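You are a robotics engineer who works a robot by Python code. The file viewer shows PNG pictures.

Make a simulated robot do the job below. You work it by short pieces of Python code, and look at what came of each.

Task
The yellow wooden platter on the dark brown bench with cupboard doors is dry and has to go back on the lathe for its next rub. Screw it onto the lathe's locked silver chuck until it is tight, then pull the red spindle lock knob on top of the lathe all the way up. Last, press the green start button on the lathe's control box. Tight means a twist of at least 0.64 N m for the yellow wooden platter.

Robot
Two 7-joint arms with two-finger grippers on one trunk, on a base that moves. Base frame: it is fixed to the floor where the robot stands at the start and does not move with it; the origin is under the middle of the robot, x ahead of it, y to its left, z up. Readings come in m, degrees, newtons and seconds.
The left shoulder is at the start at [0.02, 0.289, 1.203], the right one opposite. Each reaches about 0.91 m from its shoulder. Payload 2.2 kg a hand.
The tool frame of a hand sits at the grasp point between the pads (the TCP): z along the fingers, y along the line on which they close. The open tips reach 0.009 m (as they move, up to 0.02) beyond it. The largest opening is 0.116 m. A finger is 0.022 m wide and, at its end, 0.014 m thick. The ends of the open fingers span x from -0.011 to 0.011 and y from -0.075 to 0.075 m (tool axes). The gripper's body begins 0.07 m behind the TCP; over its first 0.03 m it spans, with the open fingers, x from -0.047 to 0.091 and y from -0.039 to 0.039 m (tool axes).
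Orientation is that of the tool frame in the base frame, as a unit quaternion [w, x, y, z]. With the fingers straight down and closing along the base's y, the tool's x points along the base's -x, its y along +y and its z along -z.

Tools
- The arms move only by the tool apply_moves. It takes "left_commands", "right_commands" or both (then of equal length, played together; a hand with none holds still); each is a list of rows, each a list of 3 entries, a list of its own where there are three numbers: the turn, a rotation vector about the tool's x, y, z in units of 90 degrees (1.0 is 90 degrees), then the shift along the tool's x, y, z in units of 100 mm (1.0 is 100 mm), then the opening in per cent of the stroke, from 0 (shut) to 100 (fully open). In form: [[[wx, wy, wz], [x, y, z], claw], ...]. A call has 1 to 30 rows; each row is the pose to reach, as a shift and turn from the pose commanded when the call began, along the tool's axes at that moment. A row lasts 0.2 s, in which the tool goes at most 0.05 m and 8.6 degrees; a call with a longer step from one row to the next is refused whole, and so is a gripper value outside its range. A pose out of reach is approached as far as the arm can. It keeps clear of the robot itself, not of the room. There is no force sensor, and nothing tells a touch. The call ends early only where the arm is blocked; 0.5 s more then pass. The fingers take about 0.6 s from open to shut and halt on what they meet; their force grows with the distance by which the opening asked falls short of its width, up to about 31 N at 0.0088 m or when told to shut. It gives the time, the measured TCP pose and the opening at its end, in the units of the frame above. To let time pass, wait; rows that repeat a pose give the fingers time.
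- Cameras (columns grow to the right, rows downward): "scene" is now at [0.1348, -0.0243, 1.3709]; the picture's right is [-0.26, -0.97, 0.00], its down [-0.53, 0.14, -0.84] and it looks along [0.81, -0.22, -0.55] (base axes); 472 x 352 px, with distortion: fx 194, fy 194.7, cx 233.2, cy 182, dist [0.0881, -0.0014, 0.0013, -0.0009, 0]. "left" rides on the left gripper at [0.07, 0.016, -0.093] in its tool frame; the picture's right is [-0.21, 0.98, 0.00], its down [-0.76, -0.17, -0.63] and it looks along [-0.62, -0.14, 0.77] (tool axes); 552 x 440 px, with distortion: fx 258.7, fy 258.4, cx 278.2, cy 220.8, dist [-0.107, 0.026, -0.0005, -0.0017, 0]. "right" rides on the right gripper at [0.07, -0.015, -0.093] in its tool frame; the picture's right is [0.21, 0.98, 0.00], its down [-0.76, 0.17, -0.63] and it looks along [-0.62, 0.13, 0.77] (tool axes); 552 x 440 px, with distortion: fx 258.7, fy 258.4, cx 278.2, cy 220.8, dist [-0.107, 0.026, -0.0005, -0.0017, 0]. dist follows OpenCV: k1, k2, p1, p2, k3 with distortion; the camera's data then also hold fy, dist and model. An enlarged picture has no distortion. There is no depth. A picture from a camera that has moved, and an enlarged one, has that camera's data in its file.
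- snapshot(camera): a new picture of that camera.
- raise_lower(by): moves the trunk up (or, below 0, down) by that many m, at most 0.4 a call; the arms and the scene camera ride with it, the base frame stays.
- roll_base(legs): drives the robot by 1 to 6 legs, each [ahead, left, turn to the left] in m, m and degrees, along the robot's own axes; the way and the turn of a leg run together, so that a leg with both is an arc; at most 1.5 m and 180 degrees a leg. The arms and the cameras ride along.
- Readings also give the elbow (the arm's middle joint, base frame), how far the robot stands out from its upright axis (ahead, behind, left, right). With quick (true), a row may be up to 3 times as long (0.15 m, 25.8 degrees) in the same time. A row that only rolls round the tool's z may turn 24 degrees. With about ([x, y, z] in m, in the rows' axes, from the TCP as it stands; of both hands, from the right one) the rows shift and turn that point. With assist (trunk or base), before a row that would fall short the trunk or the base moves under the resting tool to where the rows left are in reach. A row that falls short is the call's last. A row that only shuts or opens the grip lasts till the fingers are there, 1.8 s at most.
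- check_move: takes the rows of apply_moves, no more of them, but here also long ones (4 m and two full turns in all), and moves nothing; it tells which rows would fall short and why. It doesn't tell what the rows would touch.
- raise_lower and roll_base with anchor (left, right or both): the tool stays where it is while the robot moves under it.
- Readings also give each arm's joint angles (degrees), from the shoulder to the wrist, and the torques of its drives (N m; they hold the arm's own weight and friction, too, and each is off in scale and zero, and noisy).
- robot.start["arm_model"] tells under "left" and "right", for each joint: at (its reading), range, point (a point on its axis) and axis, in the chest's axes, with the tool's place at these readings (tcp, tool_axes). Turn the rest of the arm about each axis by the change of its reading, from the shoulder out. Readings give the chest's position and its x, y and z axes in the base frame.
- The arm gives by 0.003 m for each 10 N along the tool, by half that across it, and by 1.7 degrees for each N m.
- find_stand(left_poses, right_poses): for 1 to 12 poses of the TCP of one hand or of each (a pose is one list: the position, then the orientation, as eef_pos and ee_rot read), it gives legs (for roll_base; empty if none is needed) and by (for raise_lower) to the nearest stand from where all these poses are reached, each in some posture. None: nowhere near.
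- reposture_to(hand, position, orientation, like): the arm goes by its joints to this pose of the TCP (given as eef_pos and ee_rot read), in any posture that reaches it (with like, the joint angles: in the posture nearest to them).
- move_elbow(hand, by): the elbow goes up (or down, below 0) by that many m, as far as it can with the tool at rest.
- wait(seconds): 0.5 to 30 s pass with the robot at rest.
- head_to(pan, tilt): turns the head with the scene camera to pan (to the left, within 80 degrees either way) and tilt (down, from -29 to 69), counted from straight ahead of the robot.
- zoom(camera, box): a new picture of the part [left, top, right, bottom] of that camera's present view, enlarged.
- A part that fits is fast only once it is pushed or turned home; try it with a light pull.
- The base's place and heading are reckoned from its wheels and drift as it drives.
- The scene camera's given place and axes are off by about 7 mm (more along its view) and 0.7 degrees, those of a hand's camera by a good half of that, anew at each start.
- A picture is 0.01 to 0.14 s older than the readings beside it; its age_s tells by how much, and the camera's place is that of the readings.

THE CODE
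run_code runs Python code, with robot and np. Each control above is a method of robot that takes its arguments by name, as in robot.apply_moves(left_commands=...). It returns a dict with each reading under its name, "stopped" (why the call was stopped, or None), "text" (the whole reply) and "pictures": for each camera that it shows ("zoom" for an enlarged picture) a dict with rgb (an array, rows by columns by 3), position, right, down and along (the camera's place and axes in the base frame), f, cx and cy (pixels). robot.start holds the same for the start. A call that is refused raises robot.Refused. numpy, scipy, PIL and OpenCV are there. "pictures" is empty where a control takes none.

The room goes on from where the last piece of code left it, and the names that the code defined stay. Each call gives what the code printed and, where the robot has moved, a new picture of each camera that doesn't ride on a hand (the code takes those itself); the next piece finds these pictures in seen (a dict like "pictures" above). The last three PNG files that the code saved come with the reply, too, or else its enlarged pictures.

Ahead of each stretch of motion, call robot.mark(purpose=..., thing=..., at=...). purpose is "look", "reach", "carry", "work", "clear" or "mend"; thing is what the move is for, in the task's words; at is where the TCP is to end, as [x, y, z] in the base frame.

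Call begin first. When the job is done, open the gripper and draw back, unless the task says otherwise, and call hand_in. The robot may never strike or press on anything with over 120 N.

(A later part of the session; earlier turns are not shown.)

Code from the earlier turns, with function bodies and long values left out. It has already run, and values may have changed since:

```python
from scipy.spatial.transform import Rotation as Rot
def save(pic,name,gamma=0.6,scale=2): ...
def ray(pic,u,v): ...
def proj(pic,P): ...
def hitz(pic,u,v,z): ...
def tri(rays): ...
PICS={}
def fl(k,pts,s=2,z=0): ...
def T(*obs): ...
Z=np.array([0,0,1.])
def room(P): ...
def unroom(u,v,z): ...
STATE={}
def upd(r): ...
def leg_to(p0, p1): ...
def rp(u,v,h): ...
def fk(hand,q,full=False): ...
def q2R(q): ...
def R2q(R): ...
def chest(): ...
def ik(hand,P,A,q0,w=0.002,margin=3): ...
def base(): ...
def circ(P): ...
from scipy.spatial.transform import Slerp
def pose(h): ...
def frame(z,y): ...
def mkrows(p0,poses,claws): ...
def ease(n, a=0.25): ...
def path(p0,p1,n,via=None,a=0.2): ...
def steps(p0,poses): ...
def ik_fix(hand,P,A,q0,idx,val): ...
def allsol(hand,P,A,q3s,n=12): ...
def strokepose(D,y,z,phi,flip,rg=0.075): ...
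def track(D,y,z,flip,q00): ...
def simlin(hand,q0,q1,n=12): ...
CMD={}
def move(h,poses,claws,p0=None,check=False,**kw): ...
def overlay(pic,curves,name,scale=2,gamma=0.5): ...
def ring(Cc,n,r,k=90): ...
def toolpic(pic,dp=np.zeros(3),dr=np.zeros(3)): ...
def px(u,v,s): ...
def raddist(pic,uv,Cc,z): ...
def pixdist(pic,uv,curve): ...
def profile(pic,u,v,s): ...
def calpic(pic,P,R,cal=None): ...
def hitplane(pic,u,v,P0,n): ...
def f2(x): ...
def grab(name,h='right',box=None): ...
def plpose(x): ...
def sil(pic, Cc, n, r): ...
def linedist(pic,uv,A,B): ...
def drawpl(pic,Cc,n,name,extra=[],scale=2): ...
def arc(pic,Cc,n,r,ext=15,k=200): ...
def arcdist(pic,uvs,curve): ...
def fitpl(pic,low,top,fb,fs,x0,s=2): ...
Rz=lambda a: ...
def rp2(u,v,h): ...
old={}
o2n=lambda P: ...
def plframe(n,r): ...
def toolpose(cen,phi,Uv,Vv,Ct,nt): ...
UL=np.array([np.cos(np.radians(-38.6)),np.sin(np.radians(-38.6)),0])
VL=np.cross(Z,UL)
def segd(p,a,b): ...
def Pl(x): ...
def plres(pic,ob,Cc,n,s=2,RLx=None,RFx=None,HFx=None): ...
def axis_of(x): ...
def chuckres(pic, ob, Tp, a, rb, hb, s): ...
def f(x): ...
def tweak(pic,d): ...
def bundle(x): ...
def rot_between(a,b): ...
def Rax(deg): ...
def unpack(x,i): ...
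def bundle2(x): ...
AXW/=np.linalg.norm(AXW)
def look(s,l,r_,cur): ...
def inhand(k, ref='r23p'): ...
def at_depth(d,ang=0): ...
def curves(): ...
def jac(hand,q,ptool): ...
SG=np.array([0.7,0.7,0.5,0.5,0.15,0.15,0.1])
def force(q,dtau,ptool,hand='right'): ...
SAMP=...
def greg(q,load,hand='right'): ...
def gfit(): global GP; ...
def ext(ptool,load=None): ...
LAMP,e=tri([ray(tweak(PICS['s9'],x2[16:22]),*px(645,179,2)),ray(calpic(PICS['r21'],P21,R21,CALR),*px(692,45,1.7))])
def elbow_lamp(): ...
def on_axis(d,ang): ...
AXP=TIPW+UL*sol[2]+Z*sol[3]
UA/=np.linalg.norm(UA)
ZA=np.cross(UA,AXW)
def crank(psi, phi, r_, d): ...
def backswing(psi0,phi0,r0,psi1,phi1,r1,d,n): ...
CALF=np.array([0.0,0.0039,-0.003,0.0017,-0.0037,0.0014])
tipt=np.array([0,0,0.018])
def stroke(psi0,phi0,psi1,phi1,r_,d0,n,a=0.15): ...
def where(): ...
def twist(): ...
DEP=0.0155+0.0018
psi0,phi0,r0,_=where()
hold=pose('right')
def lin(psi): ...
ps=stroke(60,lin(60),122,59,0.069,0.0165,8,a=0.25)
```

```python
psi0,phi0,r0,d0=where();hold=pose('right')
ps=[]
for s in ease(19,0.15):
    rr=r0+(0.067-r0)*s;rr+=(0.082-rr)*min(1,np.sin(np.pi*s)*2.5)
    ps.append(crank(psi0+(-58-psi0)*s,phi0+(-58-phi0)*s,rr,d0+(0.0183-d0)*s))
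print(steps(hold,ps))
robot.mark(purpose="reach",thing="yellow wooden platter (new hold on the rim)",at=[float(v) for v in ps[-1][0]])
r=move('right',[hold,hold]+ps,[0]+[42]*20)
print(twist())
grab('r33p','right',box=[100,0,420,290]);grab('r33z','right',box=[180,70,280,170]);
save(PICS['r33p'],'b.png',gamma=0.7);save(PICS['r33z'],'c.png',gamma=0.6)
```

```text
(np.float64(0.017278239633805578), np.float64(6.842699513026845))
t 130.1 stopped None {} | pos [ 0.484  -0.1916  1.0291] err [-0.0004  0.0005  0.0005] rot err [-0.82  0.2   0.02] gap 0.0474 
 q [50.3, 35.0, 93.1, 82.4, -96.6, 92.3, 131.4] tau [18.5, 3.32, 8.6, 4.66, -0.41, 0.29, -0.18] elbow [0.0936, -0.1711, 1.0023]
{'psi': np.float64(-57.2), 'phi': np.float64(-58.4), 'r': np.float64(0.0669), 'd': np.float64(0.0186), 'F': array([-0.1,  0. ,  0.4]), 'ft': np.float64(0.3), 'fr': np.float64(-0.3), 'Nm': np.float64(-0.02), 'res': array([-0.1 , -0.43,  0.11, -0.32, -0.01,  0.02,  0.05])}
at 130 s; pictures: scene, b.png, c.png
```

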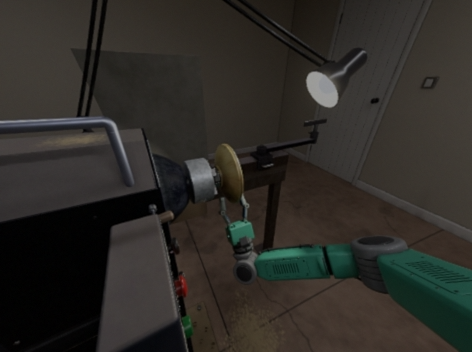

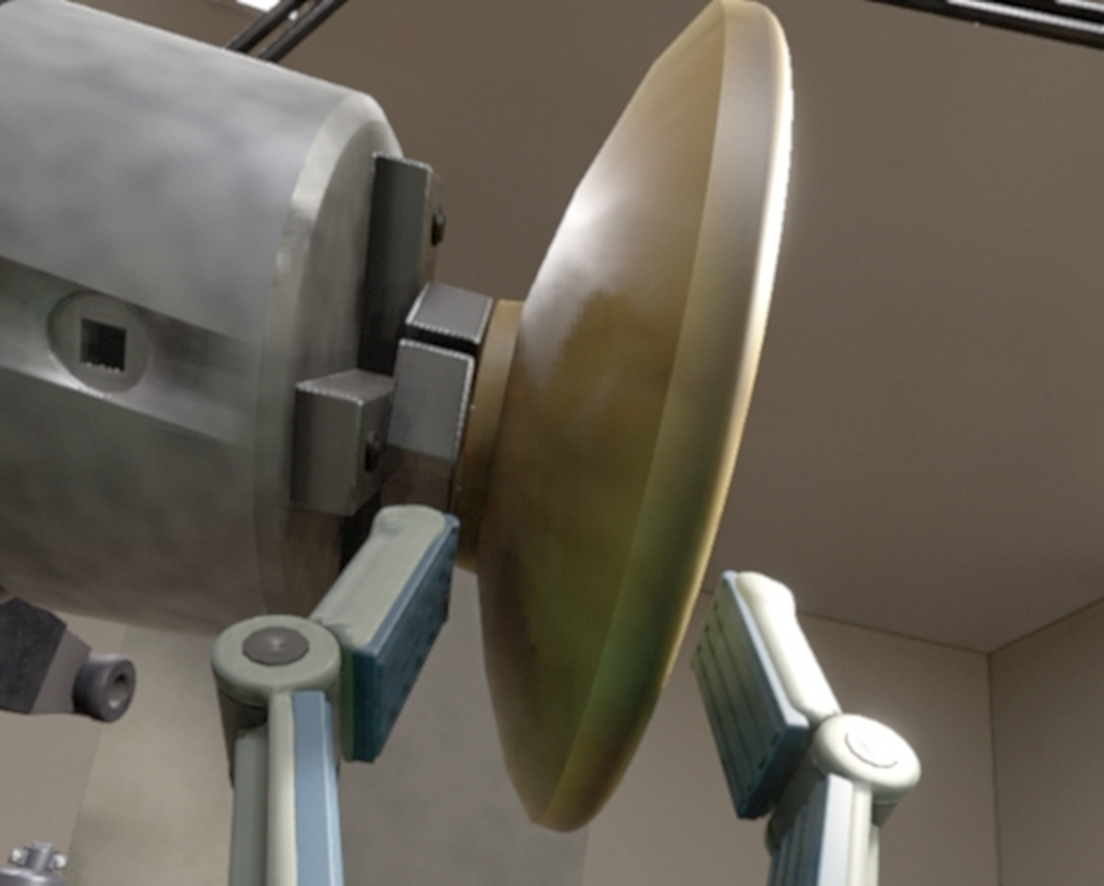

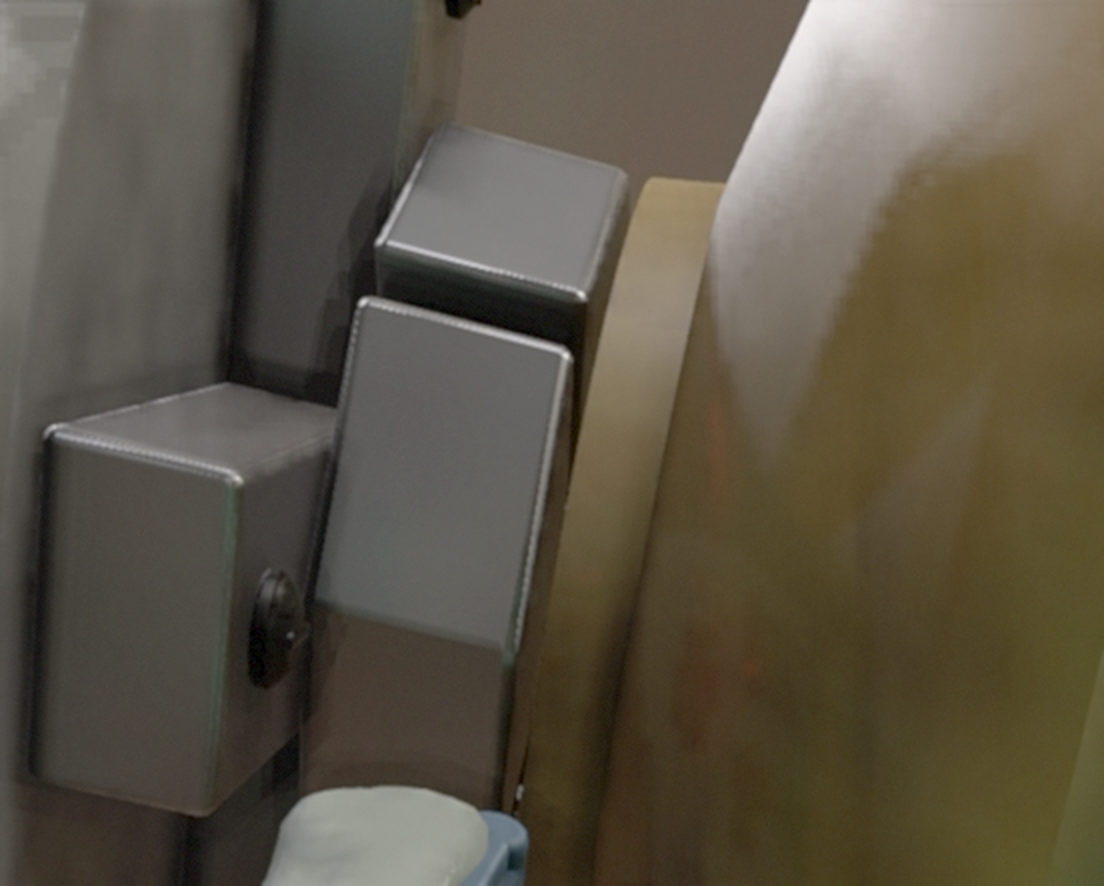

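```python
SAMP.append((STATE['right_joint angles'],STATE['right_joint torques'],None));gfit()
tp=toolpic(PICS['r33p'],CALF[:3],CALF[3:])
P,R=pose('right');c0=R.T@(AXP+AXW*(0.0185-0.0311)-P)
s3=fitpl(tp,[(724,10),(712,160),(682,320),(648,480),(607,640),(565,790),(545,822)],[(792,100),(775,260),(740,430),(697,600),(625,775)],[(490,320),(475,400),(460,480)],[(510,301),(466,570)],np.r_[c0,0,0])
print(c0,s3.x,s3.fun.round(1));Cc,n=plpose(s3.x)
print('tip h',(tipt-Cc)@n,'r',np.linalg.norm(np.cross(tipt-Cc,n)))
tz=toolpic(PICS['r33z'],CALF[:3],CALF[3:])
def on_cyl(pic,uv,r_):
    o,d=ray(pic,*px(*uv,2));w=o-Cc;wp=w-n*(w@n);dp=d-n*(d@n);a_=dp@dp;b_=wp@dp;disc=b_*b_-a_*(wp@wp-r_*r_);t=(-b_-np.sqrt(max(disc,0)))/a_;return (o+t*d-Cc)@n
for uv in [(627,174),(586,298),(571,352),(514,652)]: print('jaw',round(on_cyl(tz,uv,0.0325),4))
for uv in [(647,180),(615,290),(597,360),(545,650)]: print('foot',round(on_cyl(tz,uv,0.033),4))
```

```text
[29.0702 17.5467  6.3435  0.1155  6.6123 -0.0224  0.2419  0.8352  0.8794
  0.0284 -0.1141 -0.1391]
[0.3265 0.3813 0.1735 0.1948 0.0548 0.0578 0.0332]
[-0.0014  0.0029  0.0849] [-0.0047  0.0029  0.087  -0.0199  0.0002] [-0.2 -1.1 -0.   0.1  0.8 -1.8 -0.2  0.3  0.7  1.   0.4  1.5  0.5 -0.2
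  0.5 -0.2  0.3]
tip h -0.0030427380419496652 r 0.0691925429901518
jaw -0.0332
jaw -0.0328
jaw -0.033
jaw -0.0334
foot -0.0311
foot -0.0309
foot -0.031
foot -0.0311
at 130 s; pictures: none, as the robot has not moved
```

```python
PITCH=0.0034
ps=[crank(-58+90*s,-58+82*s,0.068,0.0180-0.0008*s) for s in ease(13,0.2)];print(steps(CMD['right'],ps))
robot.mark(purpose="work",thing="yellow wooden platter: screw it onto the chuck",at=[float(v) for v in crank(120,60,0.068,0.018)[0]])
r=move('right',[CMD['right']]+ps,0)
print(twist())
grab('s23z','scene',box=[200,158,252,197]);grab('r34p','right',box=[100,0,420,290]);grab('r34z','right',box=[180,70,280,170]);
save(PICS['s23z'],'a.png');save(PICS['r34p'],'b.png',gamma=0.7);save(PICS['r34z'],'c.png',gamma=0.6)
```

```text
(np.float64(0.011892791868098865), np.float64(7.3618784530386865))
t 133.9 stopped None {} | pos [ 0.4594 -0.1759  1.1421] err [-0.002  -0.0016 -0.0019] rot err [-0.25  0.49  0.06] gap 0.0251 
 q [73.2, 50.7, 114.5, 132.1, 25.3, 87.7, 71.1] tau [18.18, -0.31, 10.74, 3.34, -1.53, -1.5, -0.07] elbow [0.0464, -0.2362, 1.1394]
{'psi': np.float64(30.3), 'phi': np.float64(24.2), 'r': np.float64(0.0675), 'd': np.float64(0.0147), 'F': array([ 1.4, -3.9, -3.8]), 'ft': np.float64(-2.6), 'fr': np.float64(-3.1), 'Nm': np.float64(0.17), 'res': array([ 0.19,  0.2 ,  0.21, -0.12,  0.07, -0.02, -0.07])}
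at 134 s; pictures: scene, a.png, b.png, c.png
```

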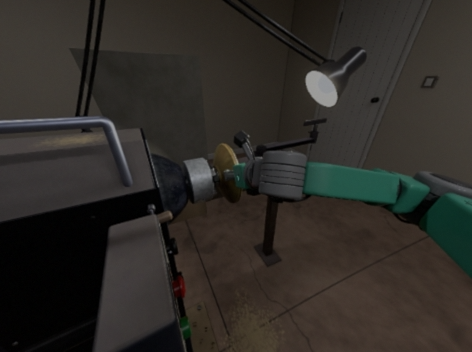

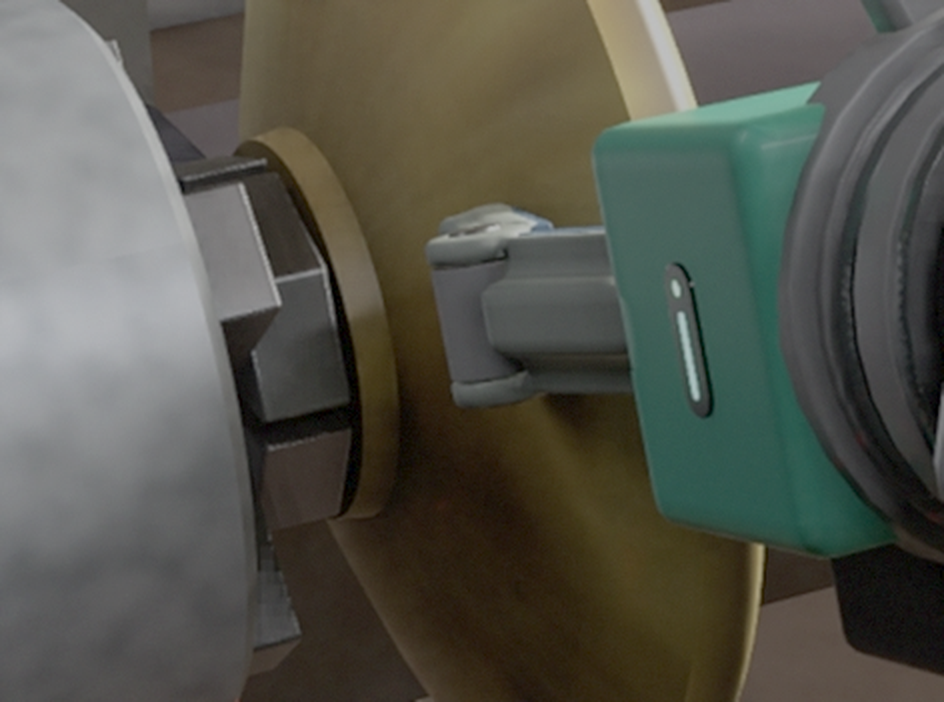

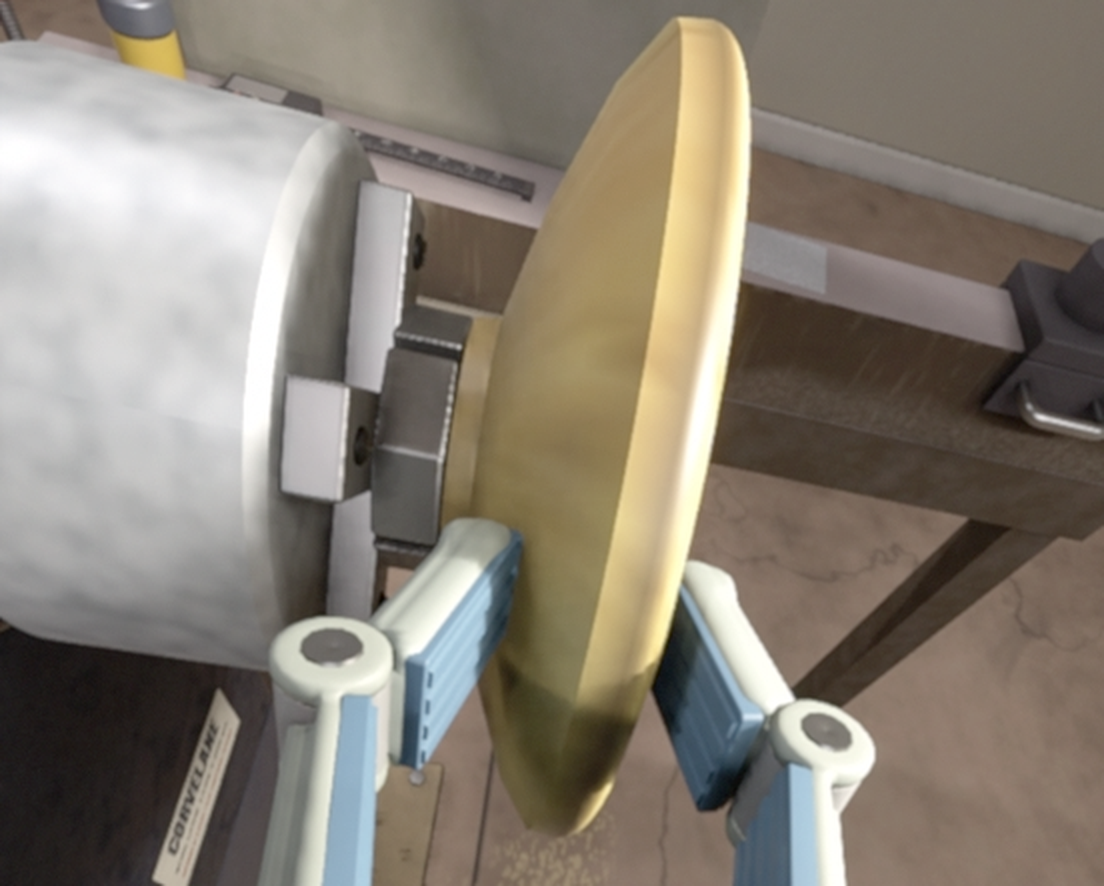

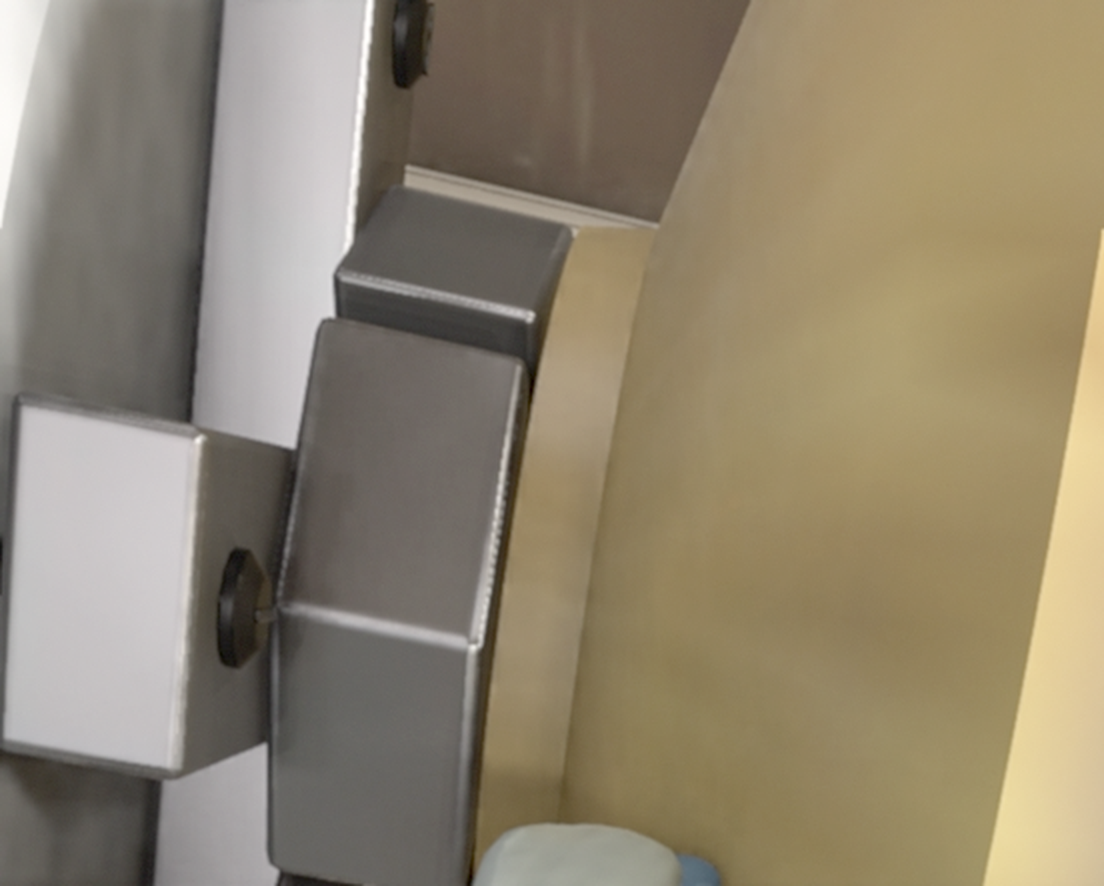

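```python
psi_c,phi_c=32,24
LOG=[]
def step(dpsi,dphi,r_=0.068,d=0.0168):
    global psi_c,phi_c
    ps=[crank(psi_c+dpsi*s,phi_c+dphi*s,r_,d) for s in ((0.5,1) if dpsi>6 else (1,))]
    psi_c+=dpsi;phi_c+=dphi
    rows=mkrows(CMD['right'],ps,0);rr=upd(robot.apply_moves(right_commands=rows));CMD['right']=ps[-1]
    tw=twist();LOG.append(tw);print(rr['t'],rr['stopped'],'cmd',psi_c,phi_c,'gap',rr['right_finger_gap'],{k:(float(v) if np.isscalar(v) else v) for k,v in tw.items()},'lamp',elbow_lamp());return tw
for i in range(7):
    tw=step(12,12 if phi_c<55 else 4)
    if tw['Nm']>0.5: break
grab('s24z','scene',box=[200,158,252,197]);grab('r35p','right',box=[100,0,420,290])
save(PICS['s24z'],'a.png');save(PICS['r35p'],'b.png',gamma=0.7)
```

```text
134.9 None cmd 44 36 gap 0.0251 {'psi': 41.7, 'phi': 36.3, 'r': 0.0681, 'd': 0.0151, 'F': array([ 0.9, -3. , -3.3]), 'ft': -1.9, 'fr': -2.9, 'Nm': 0.13, 'res': array([-0.2 ,  0.81, -0.1 ,  0.29, -0.02, -0.07, -0.01])} lamp 0.269
135.7 None cmd 56 48 gap 0.0247 {'psi': 53.7, 'phi': 48.0, 'r': 0.0681, 'd': 0.0141, 'F': array([-2.6, -0.3, -1.8]), 'ft': -3.2, 'fr': 0.1, 'Nm': 0.22, 'res': array([-0.61,  0.76,  0.29,  0.28,  0.01, -0.07, -0.23])} lamp 0.239
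136.5 None cmd 68 60 gap 0.0247 {'psi': 66.9, 'phi': 59.8, 'r': 0.0685, 'd': 0.0165, 'F': array([-1.6, -0.2,  0.8]), 'ft': -1.2, 'fr': 1.4, 'Nm': 0.08, 'res': array([ 0.18,  0.18,  0.03, -0.41,  0.07, -0.02, -0.12])} lamp 0.208
137.2 None cmd 80 64 gap 0.0247 {'psi': 77.9, 'phi': 64.1, 'r': 0.07, 'd': 0.0165, 'F': array([-5.2,  0.7,  1.9]), 'ft': -4.7, 'fr': 2.9, 'Nm': 0.33, 'res': array([-0.62,  0.81,  0.45,  0.15,  0.04, -0.06, -0.15])} lamp 0.2
138.0 None cmd 92 68 gap 0.0247 {'psi': 90.1, 'phi': 68.2, 'r': 0.0714, 'd': 0.017, 'F': array([-5.2, -2.6,  4.7]), 'ft': -5.2, 'fr': 4.7, 'Nm': 0.37, 'res': array([-0.39,  0.41,  0.42, -0.32,  0.07, -0.03, -0.28])} lamp 0.192
138.9 None cmd 104 72 gap 0.0247 {'psi': 97.9, 'phi': 72.0, 'r': 0.0737, 'd': 0.0167, 'F': array([-9.6, -1.2,  9.8]), 'ft': -10.9, 'fr': 8.4, 'Nm': 0.8, 'res': array([-0.42,  0.76,  0.34,  0.15,  0.05, -0.05, -0.21])} lamp 0.186
at 139 s; pictures: scene, a.png, b.png
```

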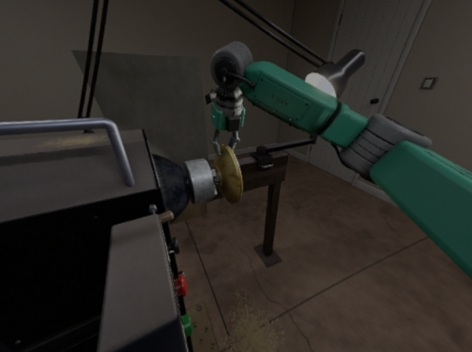

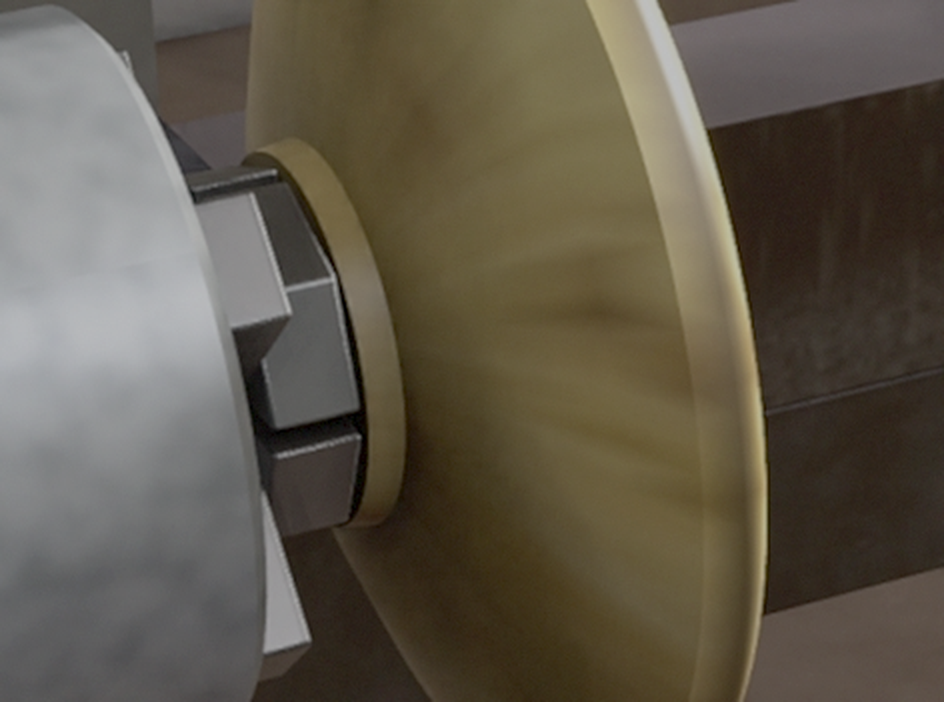

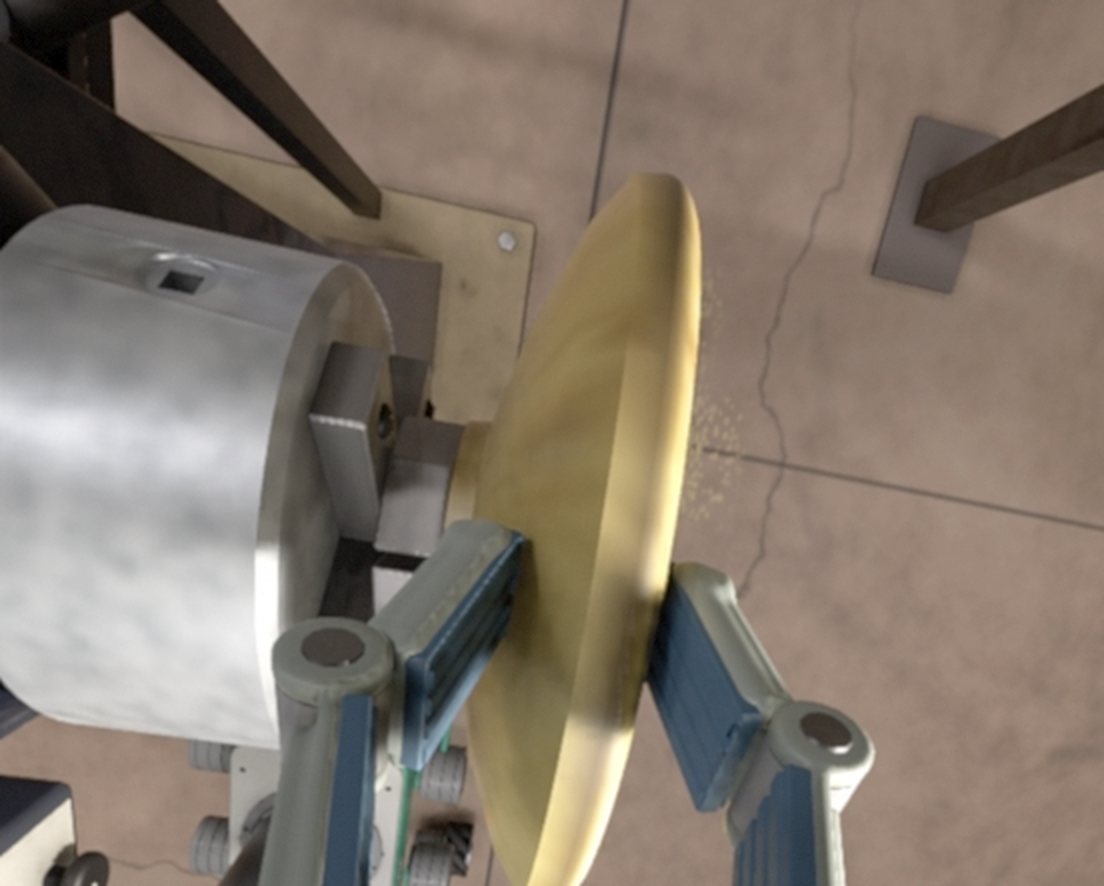

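```python
def wrench_axis():
    q=STATE['right_joint angles'];d=np.array(STATE['right_joint torques'])-greg(q,None)@GP
    P,R=pose('right');pt=R.T@(AXP+AXW*((P-AXP)@AXW)-P);Jv,Jw=jac('right',q,pt);J=np.c_[Jv,Jw]
    w=np.linalg.lstsq(J/SG[:,None],-d/SG,rcond=None)[0];c,C=chest();cov=np.linalg.inv((J/SG[:,None]).T@(J/SG[:,None]));a_=np.r_[0,0,0,C.T@AXW]
    return round(float(-(C@w[3:])@AXW),2),round(float(np.sqrt(a_@cov@a_)),2)
print(STATE['right_joint angles'],STATE['right_joint torques'],wrench_axis())
tw=step(6,3,r_=0.069)
print(STATE['right_joint angles'],STATE['right_joint torques'],wrench_axis())
grab('s25z','scene',box=[200,158,252,197]);grab('r36p','right',box=[100,0,420,290])
save(PICS['s25z'],'a.png');save(PICS['r36p'],'b.png',gamma=0.7)
```

```text
[95.8, 31.5, 111.4, 79.4, 76.4, 102.9, 45.2] [17.48, -1.29, 5.93, -0.51, -1.04, -1.54, 0.07] (1.43, 0.86)
139.5 None cmd 110 75 gap 0.0247 {'psi': 102.1, 'phi': 75.4, 'r': 0.0727, 'd': 0.0169, 'F': array([-11.7,  -2.1,  11.1]), 'ft': -13.8, 'fr': 8.4, 'Nm': 1.0, 'res': array([-0.3 ,  0.41,  0.39, -0.56,  0.1 , -0.03,  0.01])} lamp 0.185
[98.5, 29.5, 107.8, 73.6, 80.1, 102.9, 42.7] [17.01, -1.51, 5.5, 0.08, -1.21, -2.09, -0.15] (0.46, 0.92)
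at 139 s; pictures: scene, a.png, b.png
```

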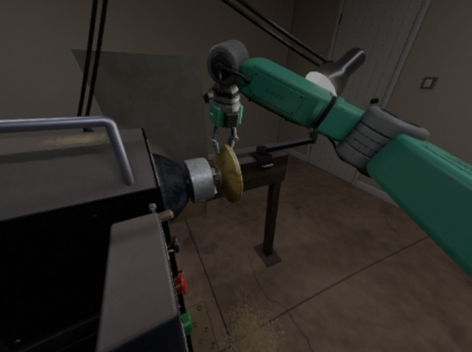

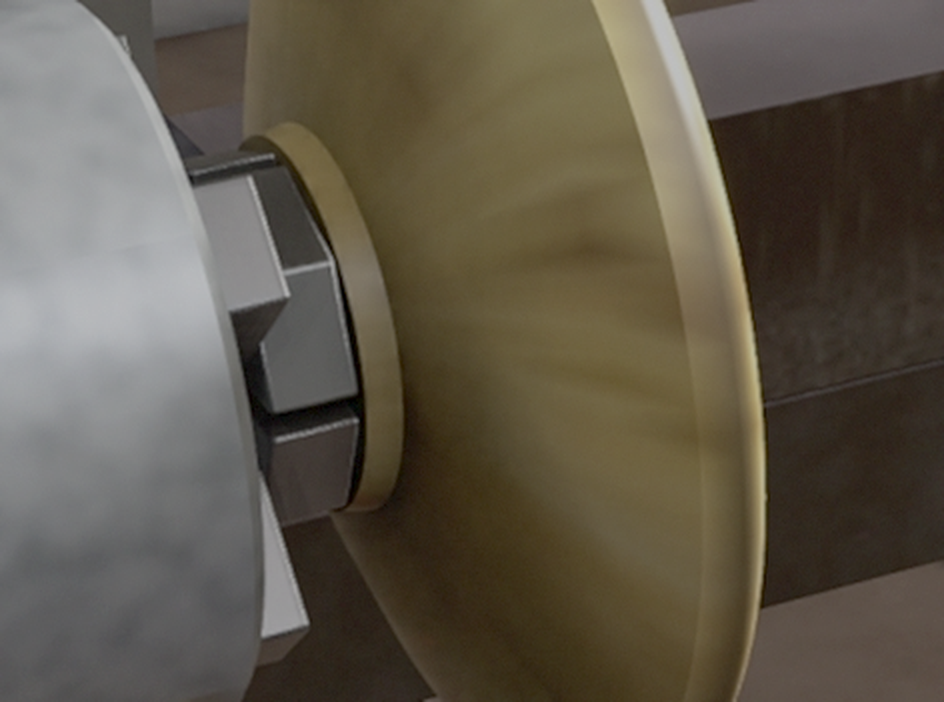

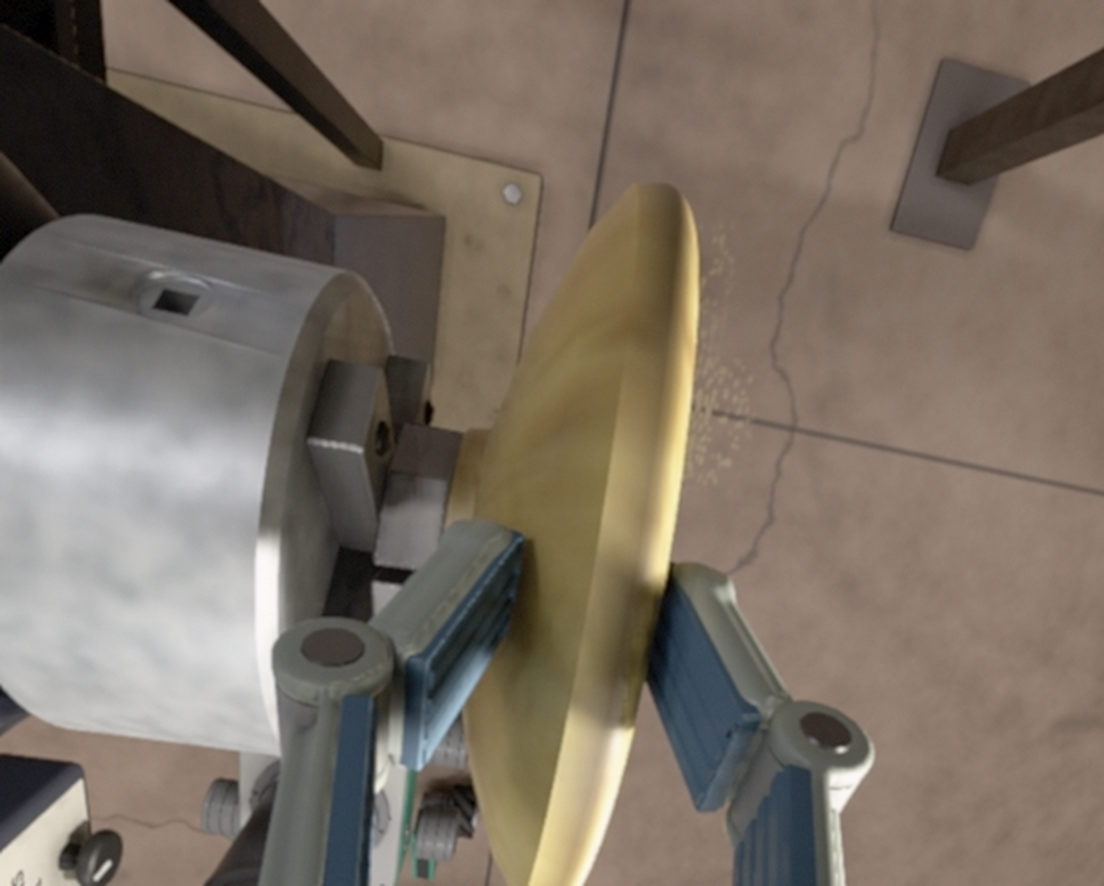

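```python
tw=step(8,4,r_=0.070)
def twist_corner():
    P,R=pose('right');pt=np.array([-0.010,0,0.017]);F,res=ext(pt);w_=P+R@pt-AXP;Fw=F[0]*UL+F[1]*VL+F[2]*Z
    return round(float(-np.cross(w_,Fw)@AXW),2),res
print(STATE['right_joint angles'],STATE['right_joint torques'],twist_corner())
grab('s26z','scene',box=[200,158,252,197]);grab('r37p','right',box=[100,0,420,290])
save(PICS['s26z'],'a.png');save(PICS['r37p'],'b.png',gamma=0.7)
```

```text
140.4 None cmd 118 79 gap 0.0247 {'psi': 109.6, 'phi': 79.5, 'r': 0.073, 'd': 0.0171, 'F': array([-14.8,  -1.1,  11. ]), 'ft': -17.6, 'fr': 5.4, 'Nm': 1.29, 'res': array([-0.35,  0.52,  0.41, -0.36,  0.08, -0.03, -0.09])} lamp 0.184
[100.3, 26.7, 104.7, 66.0, 83.4, 103.5, 39.4] [17.8, -0.93, 5.32, -0.6, -1.73, -2.65, -0.05] (1.13, array([-0.37,  0.51,  0.4 , -0.27,  0.07, -0.03, -0.08]))
at 140 s; pictures: scene, a.png, b.png
```

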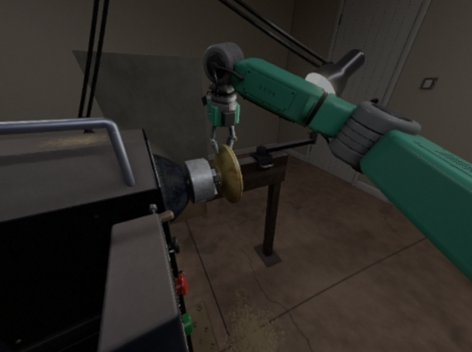

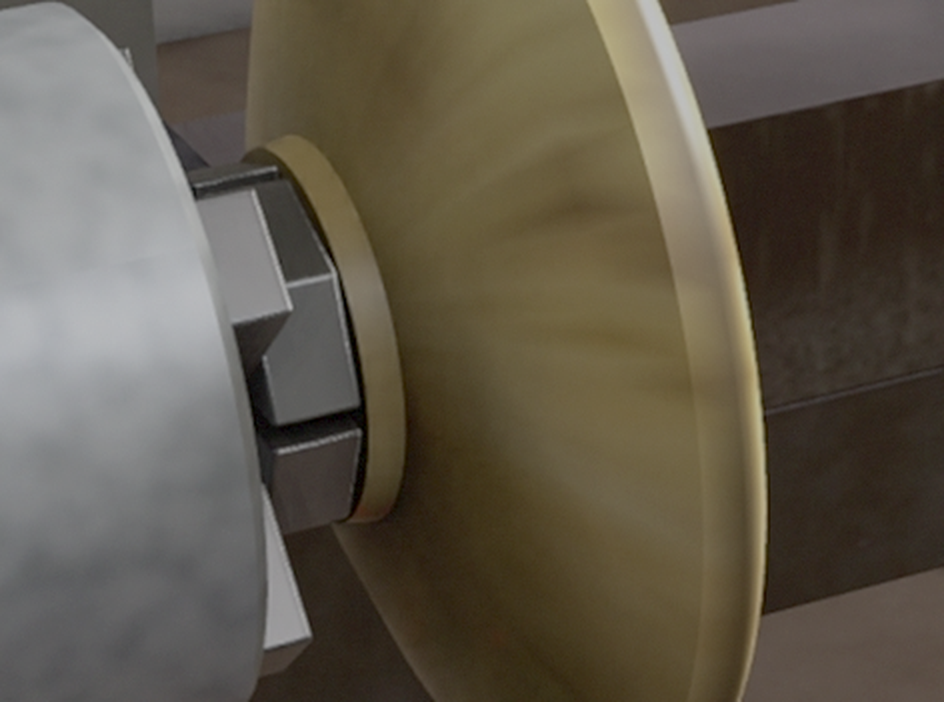

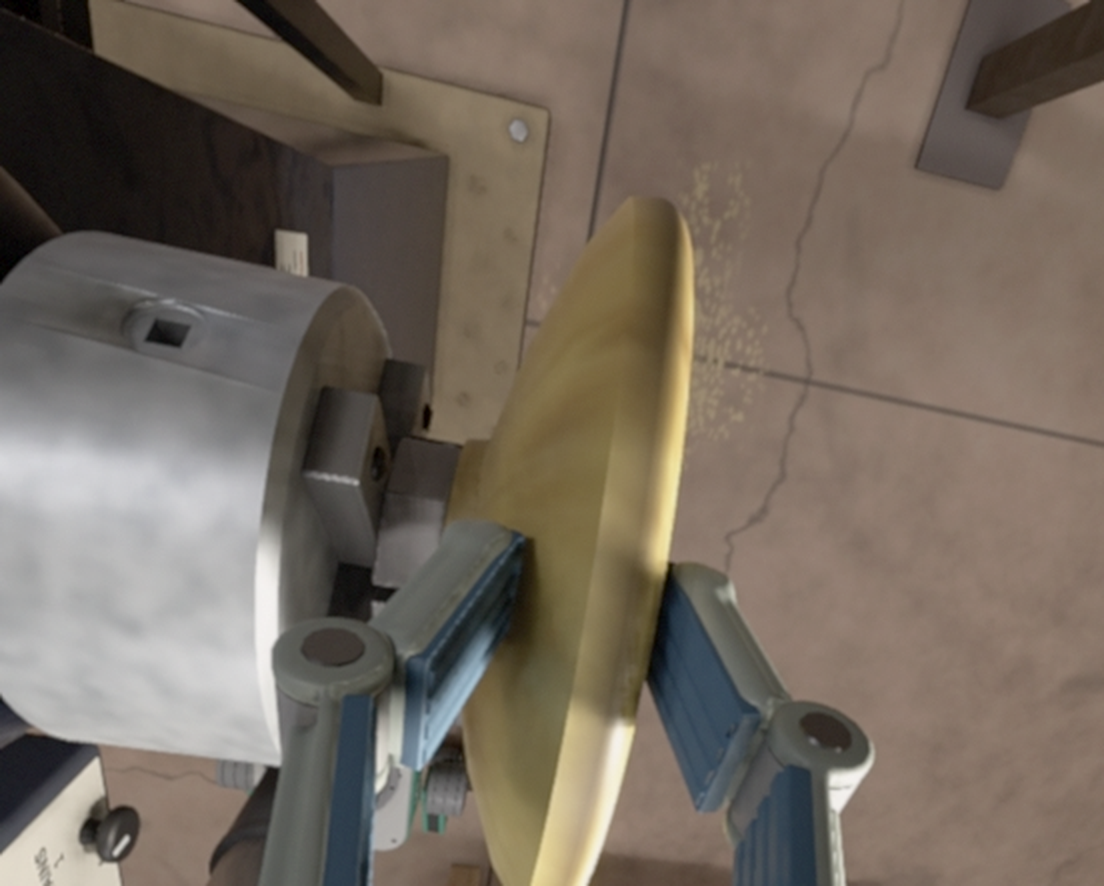

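```python
Uo=np.array([np.cos(np.radians(-33.7)),np.sin(np.radians(-33.7)),0]);Vo=np.cross(Z,Uo);tipo=np.array([0.6168,-0.2899,1.0835])
rel=lambda P:np.array([(P-tipo)@Uo,(P-tipo)@Vo,P[2]-tipo[2]])
for nme,obs_ in dict(topnear=[('z0_box',168,178,1),('r0',604,257,1.7),('s_left',852,549,2)],topfar=[('z0_box',308,44,1),('r0',484,347,1.7)],botnear=[('z0_box',224,322,1),('r0',577,208,1.7),('s_left',778,686,2)],
    green=[('r0',566,240,1.7),('z0_box',233,231,1),('s_left',868,637,2)],red=[('r0',528,267,1.7),('z0_box',278,182,1)]).items():
    P,e=T(*obs_);print(nme,rel(P),np.round(e,4))
print('knob base',rel(old['knob']),'handle',rel(old['hR']))
W=lambda u,v,z:AXP+UA*u+AXW*v+Z*z
BTN=W(-0.343,0.196,-0.029)
hold=pose('right');Rb_=frame(AXW,UA)
up=(hold[0]-hold[1][:,2]*0.05,hold[1])
pre_b=(BTN-AXW*0.11-Z*0.13,Rb_)
def bez(pts,s):
    pts=[np.array(p) for p in pts]
    while len(pts)>1: pts=[a_*(1-s)+b_*s for a_,b_ in zip(pts,pts[1:])]
    return pts[0]
Rmid=frame(UA*0.9+AXW*0.3-Z*0.1,-AXW)
sl=Slerp([0,0.12,0.6,1],Rot.from_matrix([hold[1],hold[1],Rmid,Rb_]))
ctrl=[hold[0],hold[0]+Z*0.11-UA*0.02,W(-0.17,-0.01,0.17),W(-0.17,0.0,-0.08),pre_b[0]]
ps=[(bez(ctrl,min(s,1)),sl(min(s,1)).as_matrix()) for s in ease(27,0.12)];print(steps(hold,ps))
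claws=[0,42]+[42]*8+list(np.linspace(40,0,12))+[0]*7
t=move('right',[hold,hold]+ps,claws,check=True)
c,C=chest();q=np.array(STATE['right_joint angles'])
for P,R in ps[::2]:
    q,ep,er=ik('right',C.T@(P-c),C.T@R,q);pts=fk('right',q,True)[2];w_=P+R[:,2]*0.02-AXP
    print(np.round(q),round(ep,4),round(er,1),'tip r %.3f v %.3f'%(np.hypot(w_@UA,w_@ZA),w_@AXW),'lamp %.3f'%segd(LAMP,c+C@pts[3],c+C@pts[5]),pts[5].round(2))
```

```text
topnear [-0.3716  0.2081  0.0487] [0.0021 0.0007 0.0017]
topfar [-0.1814  0.2078  0.0512] [0.0032 0.0032]
botnear [-0.3745  0.2024 -0.1103] [0.0033 0.0013 0.0024]
green [-0.3426  0.1962 -0.0293] [0.0008 0.0036 0.0034]
red [-0.2772  0.1984 -0.042 ] [0.0019 0.0019]
knob base [0.0292 0.5065 0.1456] handle [-0.1041  0.2433  0.2083]
(np.float64(0.030647432410542505), np.float64(7.284109151846116))
right hand would fall short: row 17, 18, 19, 20, 21, 22, 23, 24, 25, 26, 27, 28, 29 (row 17: joint 4 at its end (1 is at the shoulder); short by 0.017 m and 4.0 degrees; another posture of the arm reaches the last pose; with assist the robot looks for a place from which the rows are in reach)
[101.  26. 105.  65.  83. 104.  39.] 0.0 0.0 tip r 0.076 v -0.012 lamp 0.186 [ 0.61 -0.24  0.2 ]
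[102.  26. 105.  65.  84. 106.  39.] 0.0 0.0 tip r 0.096 v -0.012 lamp 0.189 [ 0.6  -0.24  0.22]
[103.  31. 107.  75.  84. 104.  43.] 0.0 0.0 tip r 0.115 v -0.011 lamp 0.192 [ 0.56 -0.25  0.23]
[101.  39. 110.  93.  79.  97.  49.] 0.0 0.0 tip r 0.126 v -0.010 lamp 0.203 [ 0.5  -0.26  0.22]
[ 98.  46. 112. 109.  72.  89.  55.] 0.0 0.0 tip r 0.131 v -0.007 lamp 0.227 [ 0.43 -0.27  0.19]
[ 93.  54. 113. 124.  61.  80.  61.] 0.0 0.0 tip r 0.133 v -0.003 lamp 0.261 [ 0.37 -0.27  0.15]
[ 85.  60. 112. 136.  43.  72.  69.] 0.0 0.0 tip r 0.134 v 0.001 lamp 0.303 [ 0.32 -0.28  0.08]
[ 61.  62. 124. 141.  23.  63.  68.] 0.0218 2.7 tip r 0.141 v 0.008 lamp 0.337 [ 0.31 -0.29  0.01]
[ 32.  66. 138. 141.   4.  37.  68.] 0.0279 5.2 tip r 0.159 v 0.019 lamp 0.371 [ 0.3  -0.33 -0.07]
[ 16.  70. 144. 141.  -5.  18.  72.] 0.0112 2.8 tip r 0.192 v 0.033 lamp 0.402 [ 0.28 -0.35 -0.12]
[  9.  72. 144. 139. -33.   3.  93.] 0.0001 0.0 tip r 0.237 v 0.051 lamp 0.430 [ 0.27 -0.36 -0.16]
[  4.  67. 144. 132. -24. -17.  76.] 0.0 0.0 tip r 0.291 v 0.071 lamp 0.455 [ 0.28 -0.37 -0.21]
[  7.  64. 137. 127. -29. -31.  75.] 0.0 0.0 tip r 0.348 v 0.094 lamp 0.482 [ 0.28 -0.36 -0.24]
[  9.  62. 134. 126. -32. -37.  75.] 0.0 0.0 tip r 0.378 v 0.106 lamp 0.497 [ 0.28 -0.35 -0.26]
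at 140 s; pictures: scene
```

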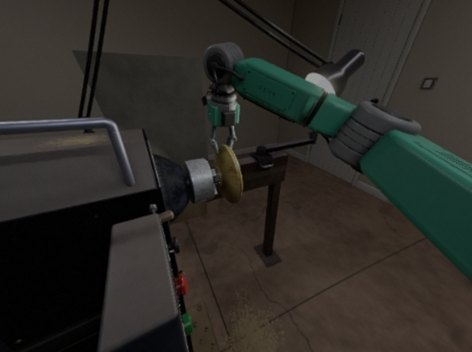

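```python
dn=np.radians(15);zb=AXW*np.cos(dn)-Z*np.sin(dn);Rb_=frame(zb,-Z)
RAISE=0.13
pre_b=(BTN-zb*0.02-AXW*0.08-Z*RAISE,Rb_)
sl=Slerp([0,0.33,1],Rot.from_matrix([hold[1],Rax(-12)@hold[1],Rb_]))
ctrl=[hold[0],hold[0]+Z*0.11-UA*0.02,W(-0.16,-0.01,0.17),W(-0.2,0.02,-0.05),pre_b[0]]
ps=[(bez(ctrl,min(s,1)),sl(min(s,1)).as_matrix()) for s in ease(22,0.15)];print(steps(hold,ps))
claws=[0,42]+[42]*7+list(np.linspace(38,0,10))+[0]*5
t=move('right',[hold,hold]+ps,claws,check=True)
q=np.array(STATE['right_joint angles'])
for P,R in ps[1::2]:
    q,ep,er=ik('right',C.T@(P-c),C.T@R,q);pts=fk('right',q,True)[2];w_=P+R[:,2]*0.02-AXP
    print(np.round(q),round(ep,4),round(er,1),'tip r %.3f v %.3f'%(np.hypot(w_@UA,w_@ZA),w_@AXW),'lamp %.3f'%segd(LAMP,c+C@pts[3],c+C@pts[5]),pts[5].round(2),pts[3].round(2))
```

```text
(np.float64(0.03788763414700588), np.float64(5.939634733355772))
every row is in reach
[101.  27. 105.  67.  83. 104.  40.] 0.0 0.0 tip r 0.088 v -0.012 lamp 0.187 [ 0.6  -0.24  0.21] [ 0.35 -0.43  0.08]
[103.  30. 106.  74.  83. 104.  44.] 0.0 0.0 tip r 0.113 v -0.012 lamp 0.193 [ 0.57 -0.24  0.23] [ 0.34 -0.44  0.09]
[104.  34. 108.  84.  83. 105.  50.] 0.0 0.0 tip r 0.128 v -0.010 lamp 0.203 [ 0.52 -0.24  0.24] [ 0.32 -0.47  0.09]
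[102.  39. 110.  96.  84. 103.  56.] 0.0 0.0 tip r 0.134 v -0.006 lamp 0.215 [ 0.48 -0.24  0.23] [ 0.31 -0.49  0.08]
[ 97.  46. 114. 105.  92.  96.  61.] 0.0 0.0 tip r 0.141 v 0.004 lamp 0.216 [ 0.45 -0.28  0.2 ] [ 0.29 -0.53  0.05]
[ 89.  53. 118. 114.  98.  86.  63.] 0.0 0.0 tip r 0.155 v 0.017 lamp 0.223 [ 0.42 -0.31  0.16] [ 0.26 -0.56  0.01]
[ 79.  61. 119. 123. 102.  71.  63.] 0.0 0.0 tip r 0.185 v 0.032 lamp 0.238 [ 0.39 -0.33  0.09] [ 0.22 -0.59 -0.02]
[ 67.  67. 118. 130. 104.  55.  57.] 0.0 0.0 tip r 0.229 v 0.052 lamp 0.273 [ 0.37 -0.34  0.01] [ 0.17 -0.61 -0.05]
[ 54.  71. 115. 133. 109.  39.  45.] 0.0 0.0 tip r 0.286 v 0.076 lamp 0.337 [ 0.34 -0.35 -0.08] [ 0.14 -0.62 -0.07]
[ 38.  70. 115. 134. 119.  29.  25.] 0.0 0.0 tip r 0.347 v 0.102 lamp 0.416 [ 0.3  -0.34 -0.16] [ 0.12 -0.62 -0.11]
[ 29.  67. 117. 133. 125.  27.  13.] 0.0 0.0 tip r 0.378 v 0.116 lamp 0.456 [ 0.28 -0.33 -0.2 ] [ 0.11 -0.61 -0.14]
at 140 s; pictures: scene
```

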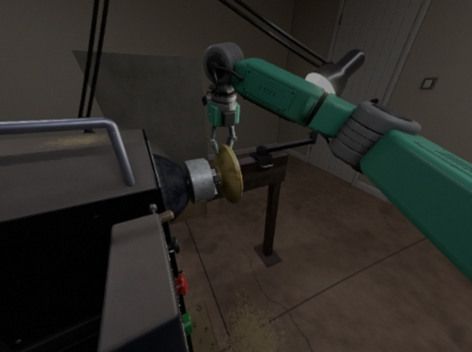

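```python
robot.mark(purpose="clear",thing="yellow wooden platter",at=[float(v) for v in pre_b[0]])
r=move('right',[hold,hold],[0,42])
print('zero check',twist(),twist_corner())
grab('s27z','scene',box=[200,158,252,197])
r=move('right',ps,claws[2:])
robot.mark(purpose="reach",thing="red spindle lock knob",at=[float(v) for v in W(0.029,0.5065,0.19)])
upd(robot.head_to(pan=8,tilt=30))
grab('s28','scene');grab('l28','left');save(PICS['s27z'],'a.png');save(PICS['s28'],'b.png');save(PICS['l28'],'c.png',scale=1.7)
```

```text
t 141.5 stopped None {} | pos [ 0.535  -0.2346  1.1867] err [-0.0001  0.0002 -0.0004] rot err [-0.55  0.2   0.06] gap 0.0476 
 q [101.8, 27.6, 102.0, 68.0, 85.1, 102.5, 40.7] tau [24.66, -0.29, 9.25, 0.95, -0.24, -0.23, -0.08] elbow [0.1867, -0.1946, 1.2797]
zero check {'psi': np.float64(109.6), 'phi': np.float64(79.3), 'r': np.float64(0.0726), 'd': np.float64(0.017), 'F': array([ 0.3,  0.4, -1.2]), 'ft': np.float64(0.7), 'fr': np.float64(-1.0), 'Nm': np.float64(-0.05), 'res': array([-0.25,  0.11,  0.27, -0.27,  0.03, -0.  , -0.06])} (-0.03, array([-0.26,  0.1 ,  0.27, -0.27,  0.03, -0.01, -0.06]))
t 146.4 stopped None {} | pos [0.3216 0.0808 0.9438] err [-0.0009  0.0006 -0.0028] rot err [-0.2   0.25 -0.25] gap 0.0 
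 q [38.7, 69.6, 105.1, 134.5, 131.0, 22.3, 7.6] tau [9.44, 7.77, 7.17, 6.09, 0.37, -0.16, -0.11] elbow [-0.1092, -0.202, 1.0852]
at 148 s; pictures: scene, a.png, b.png, c.png
```

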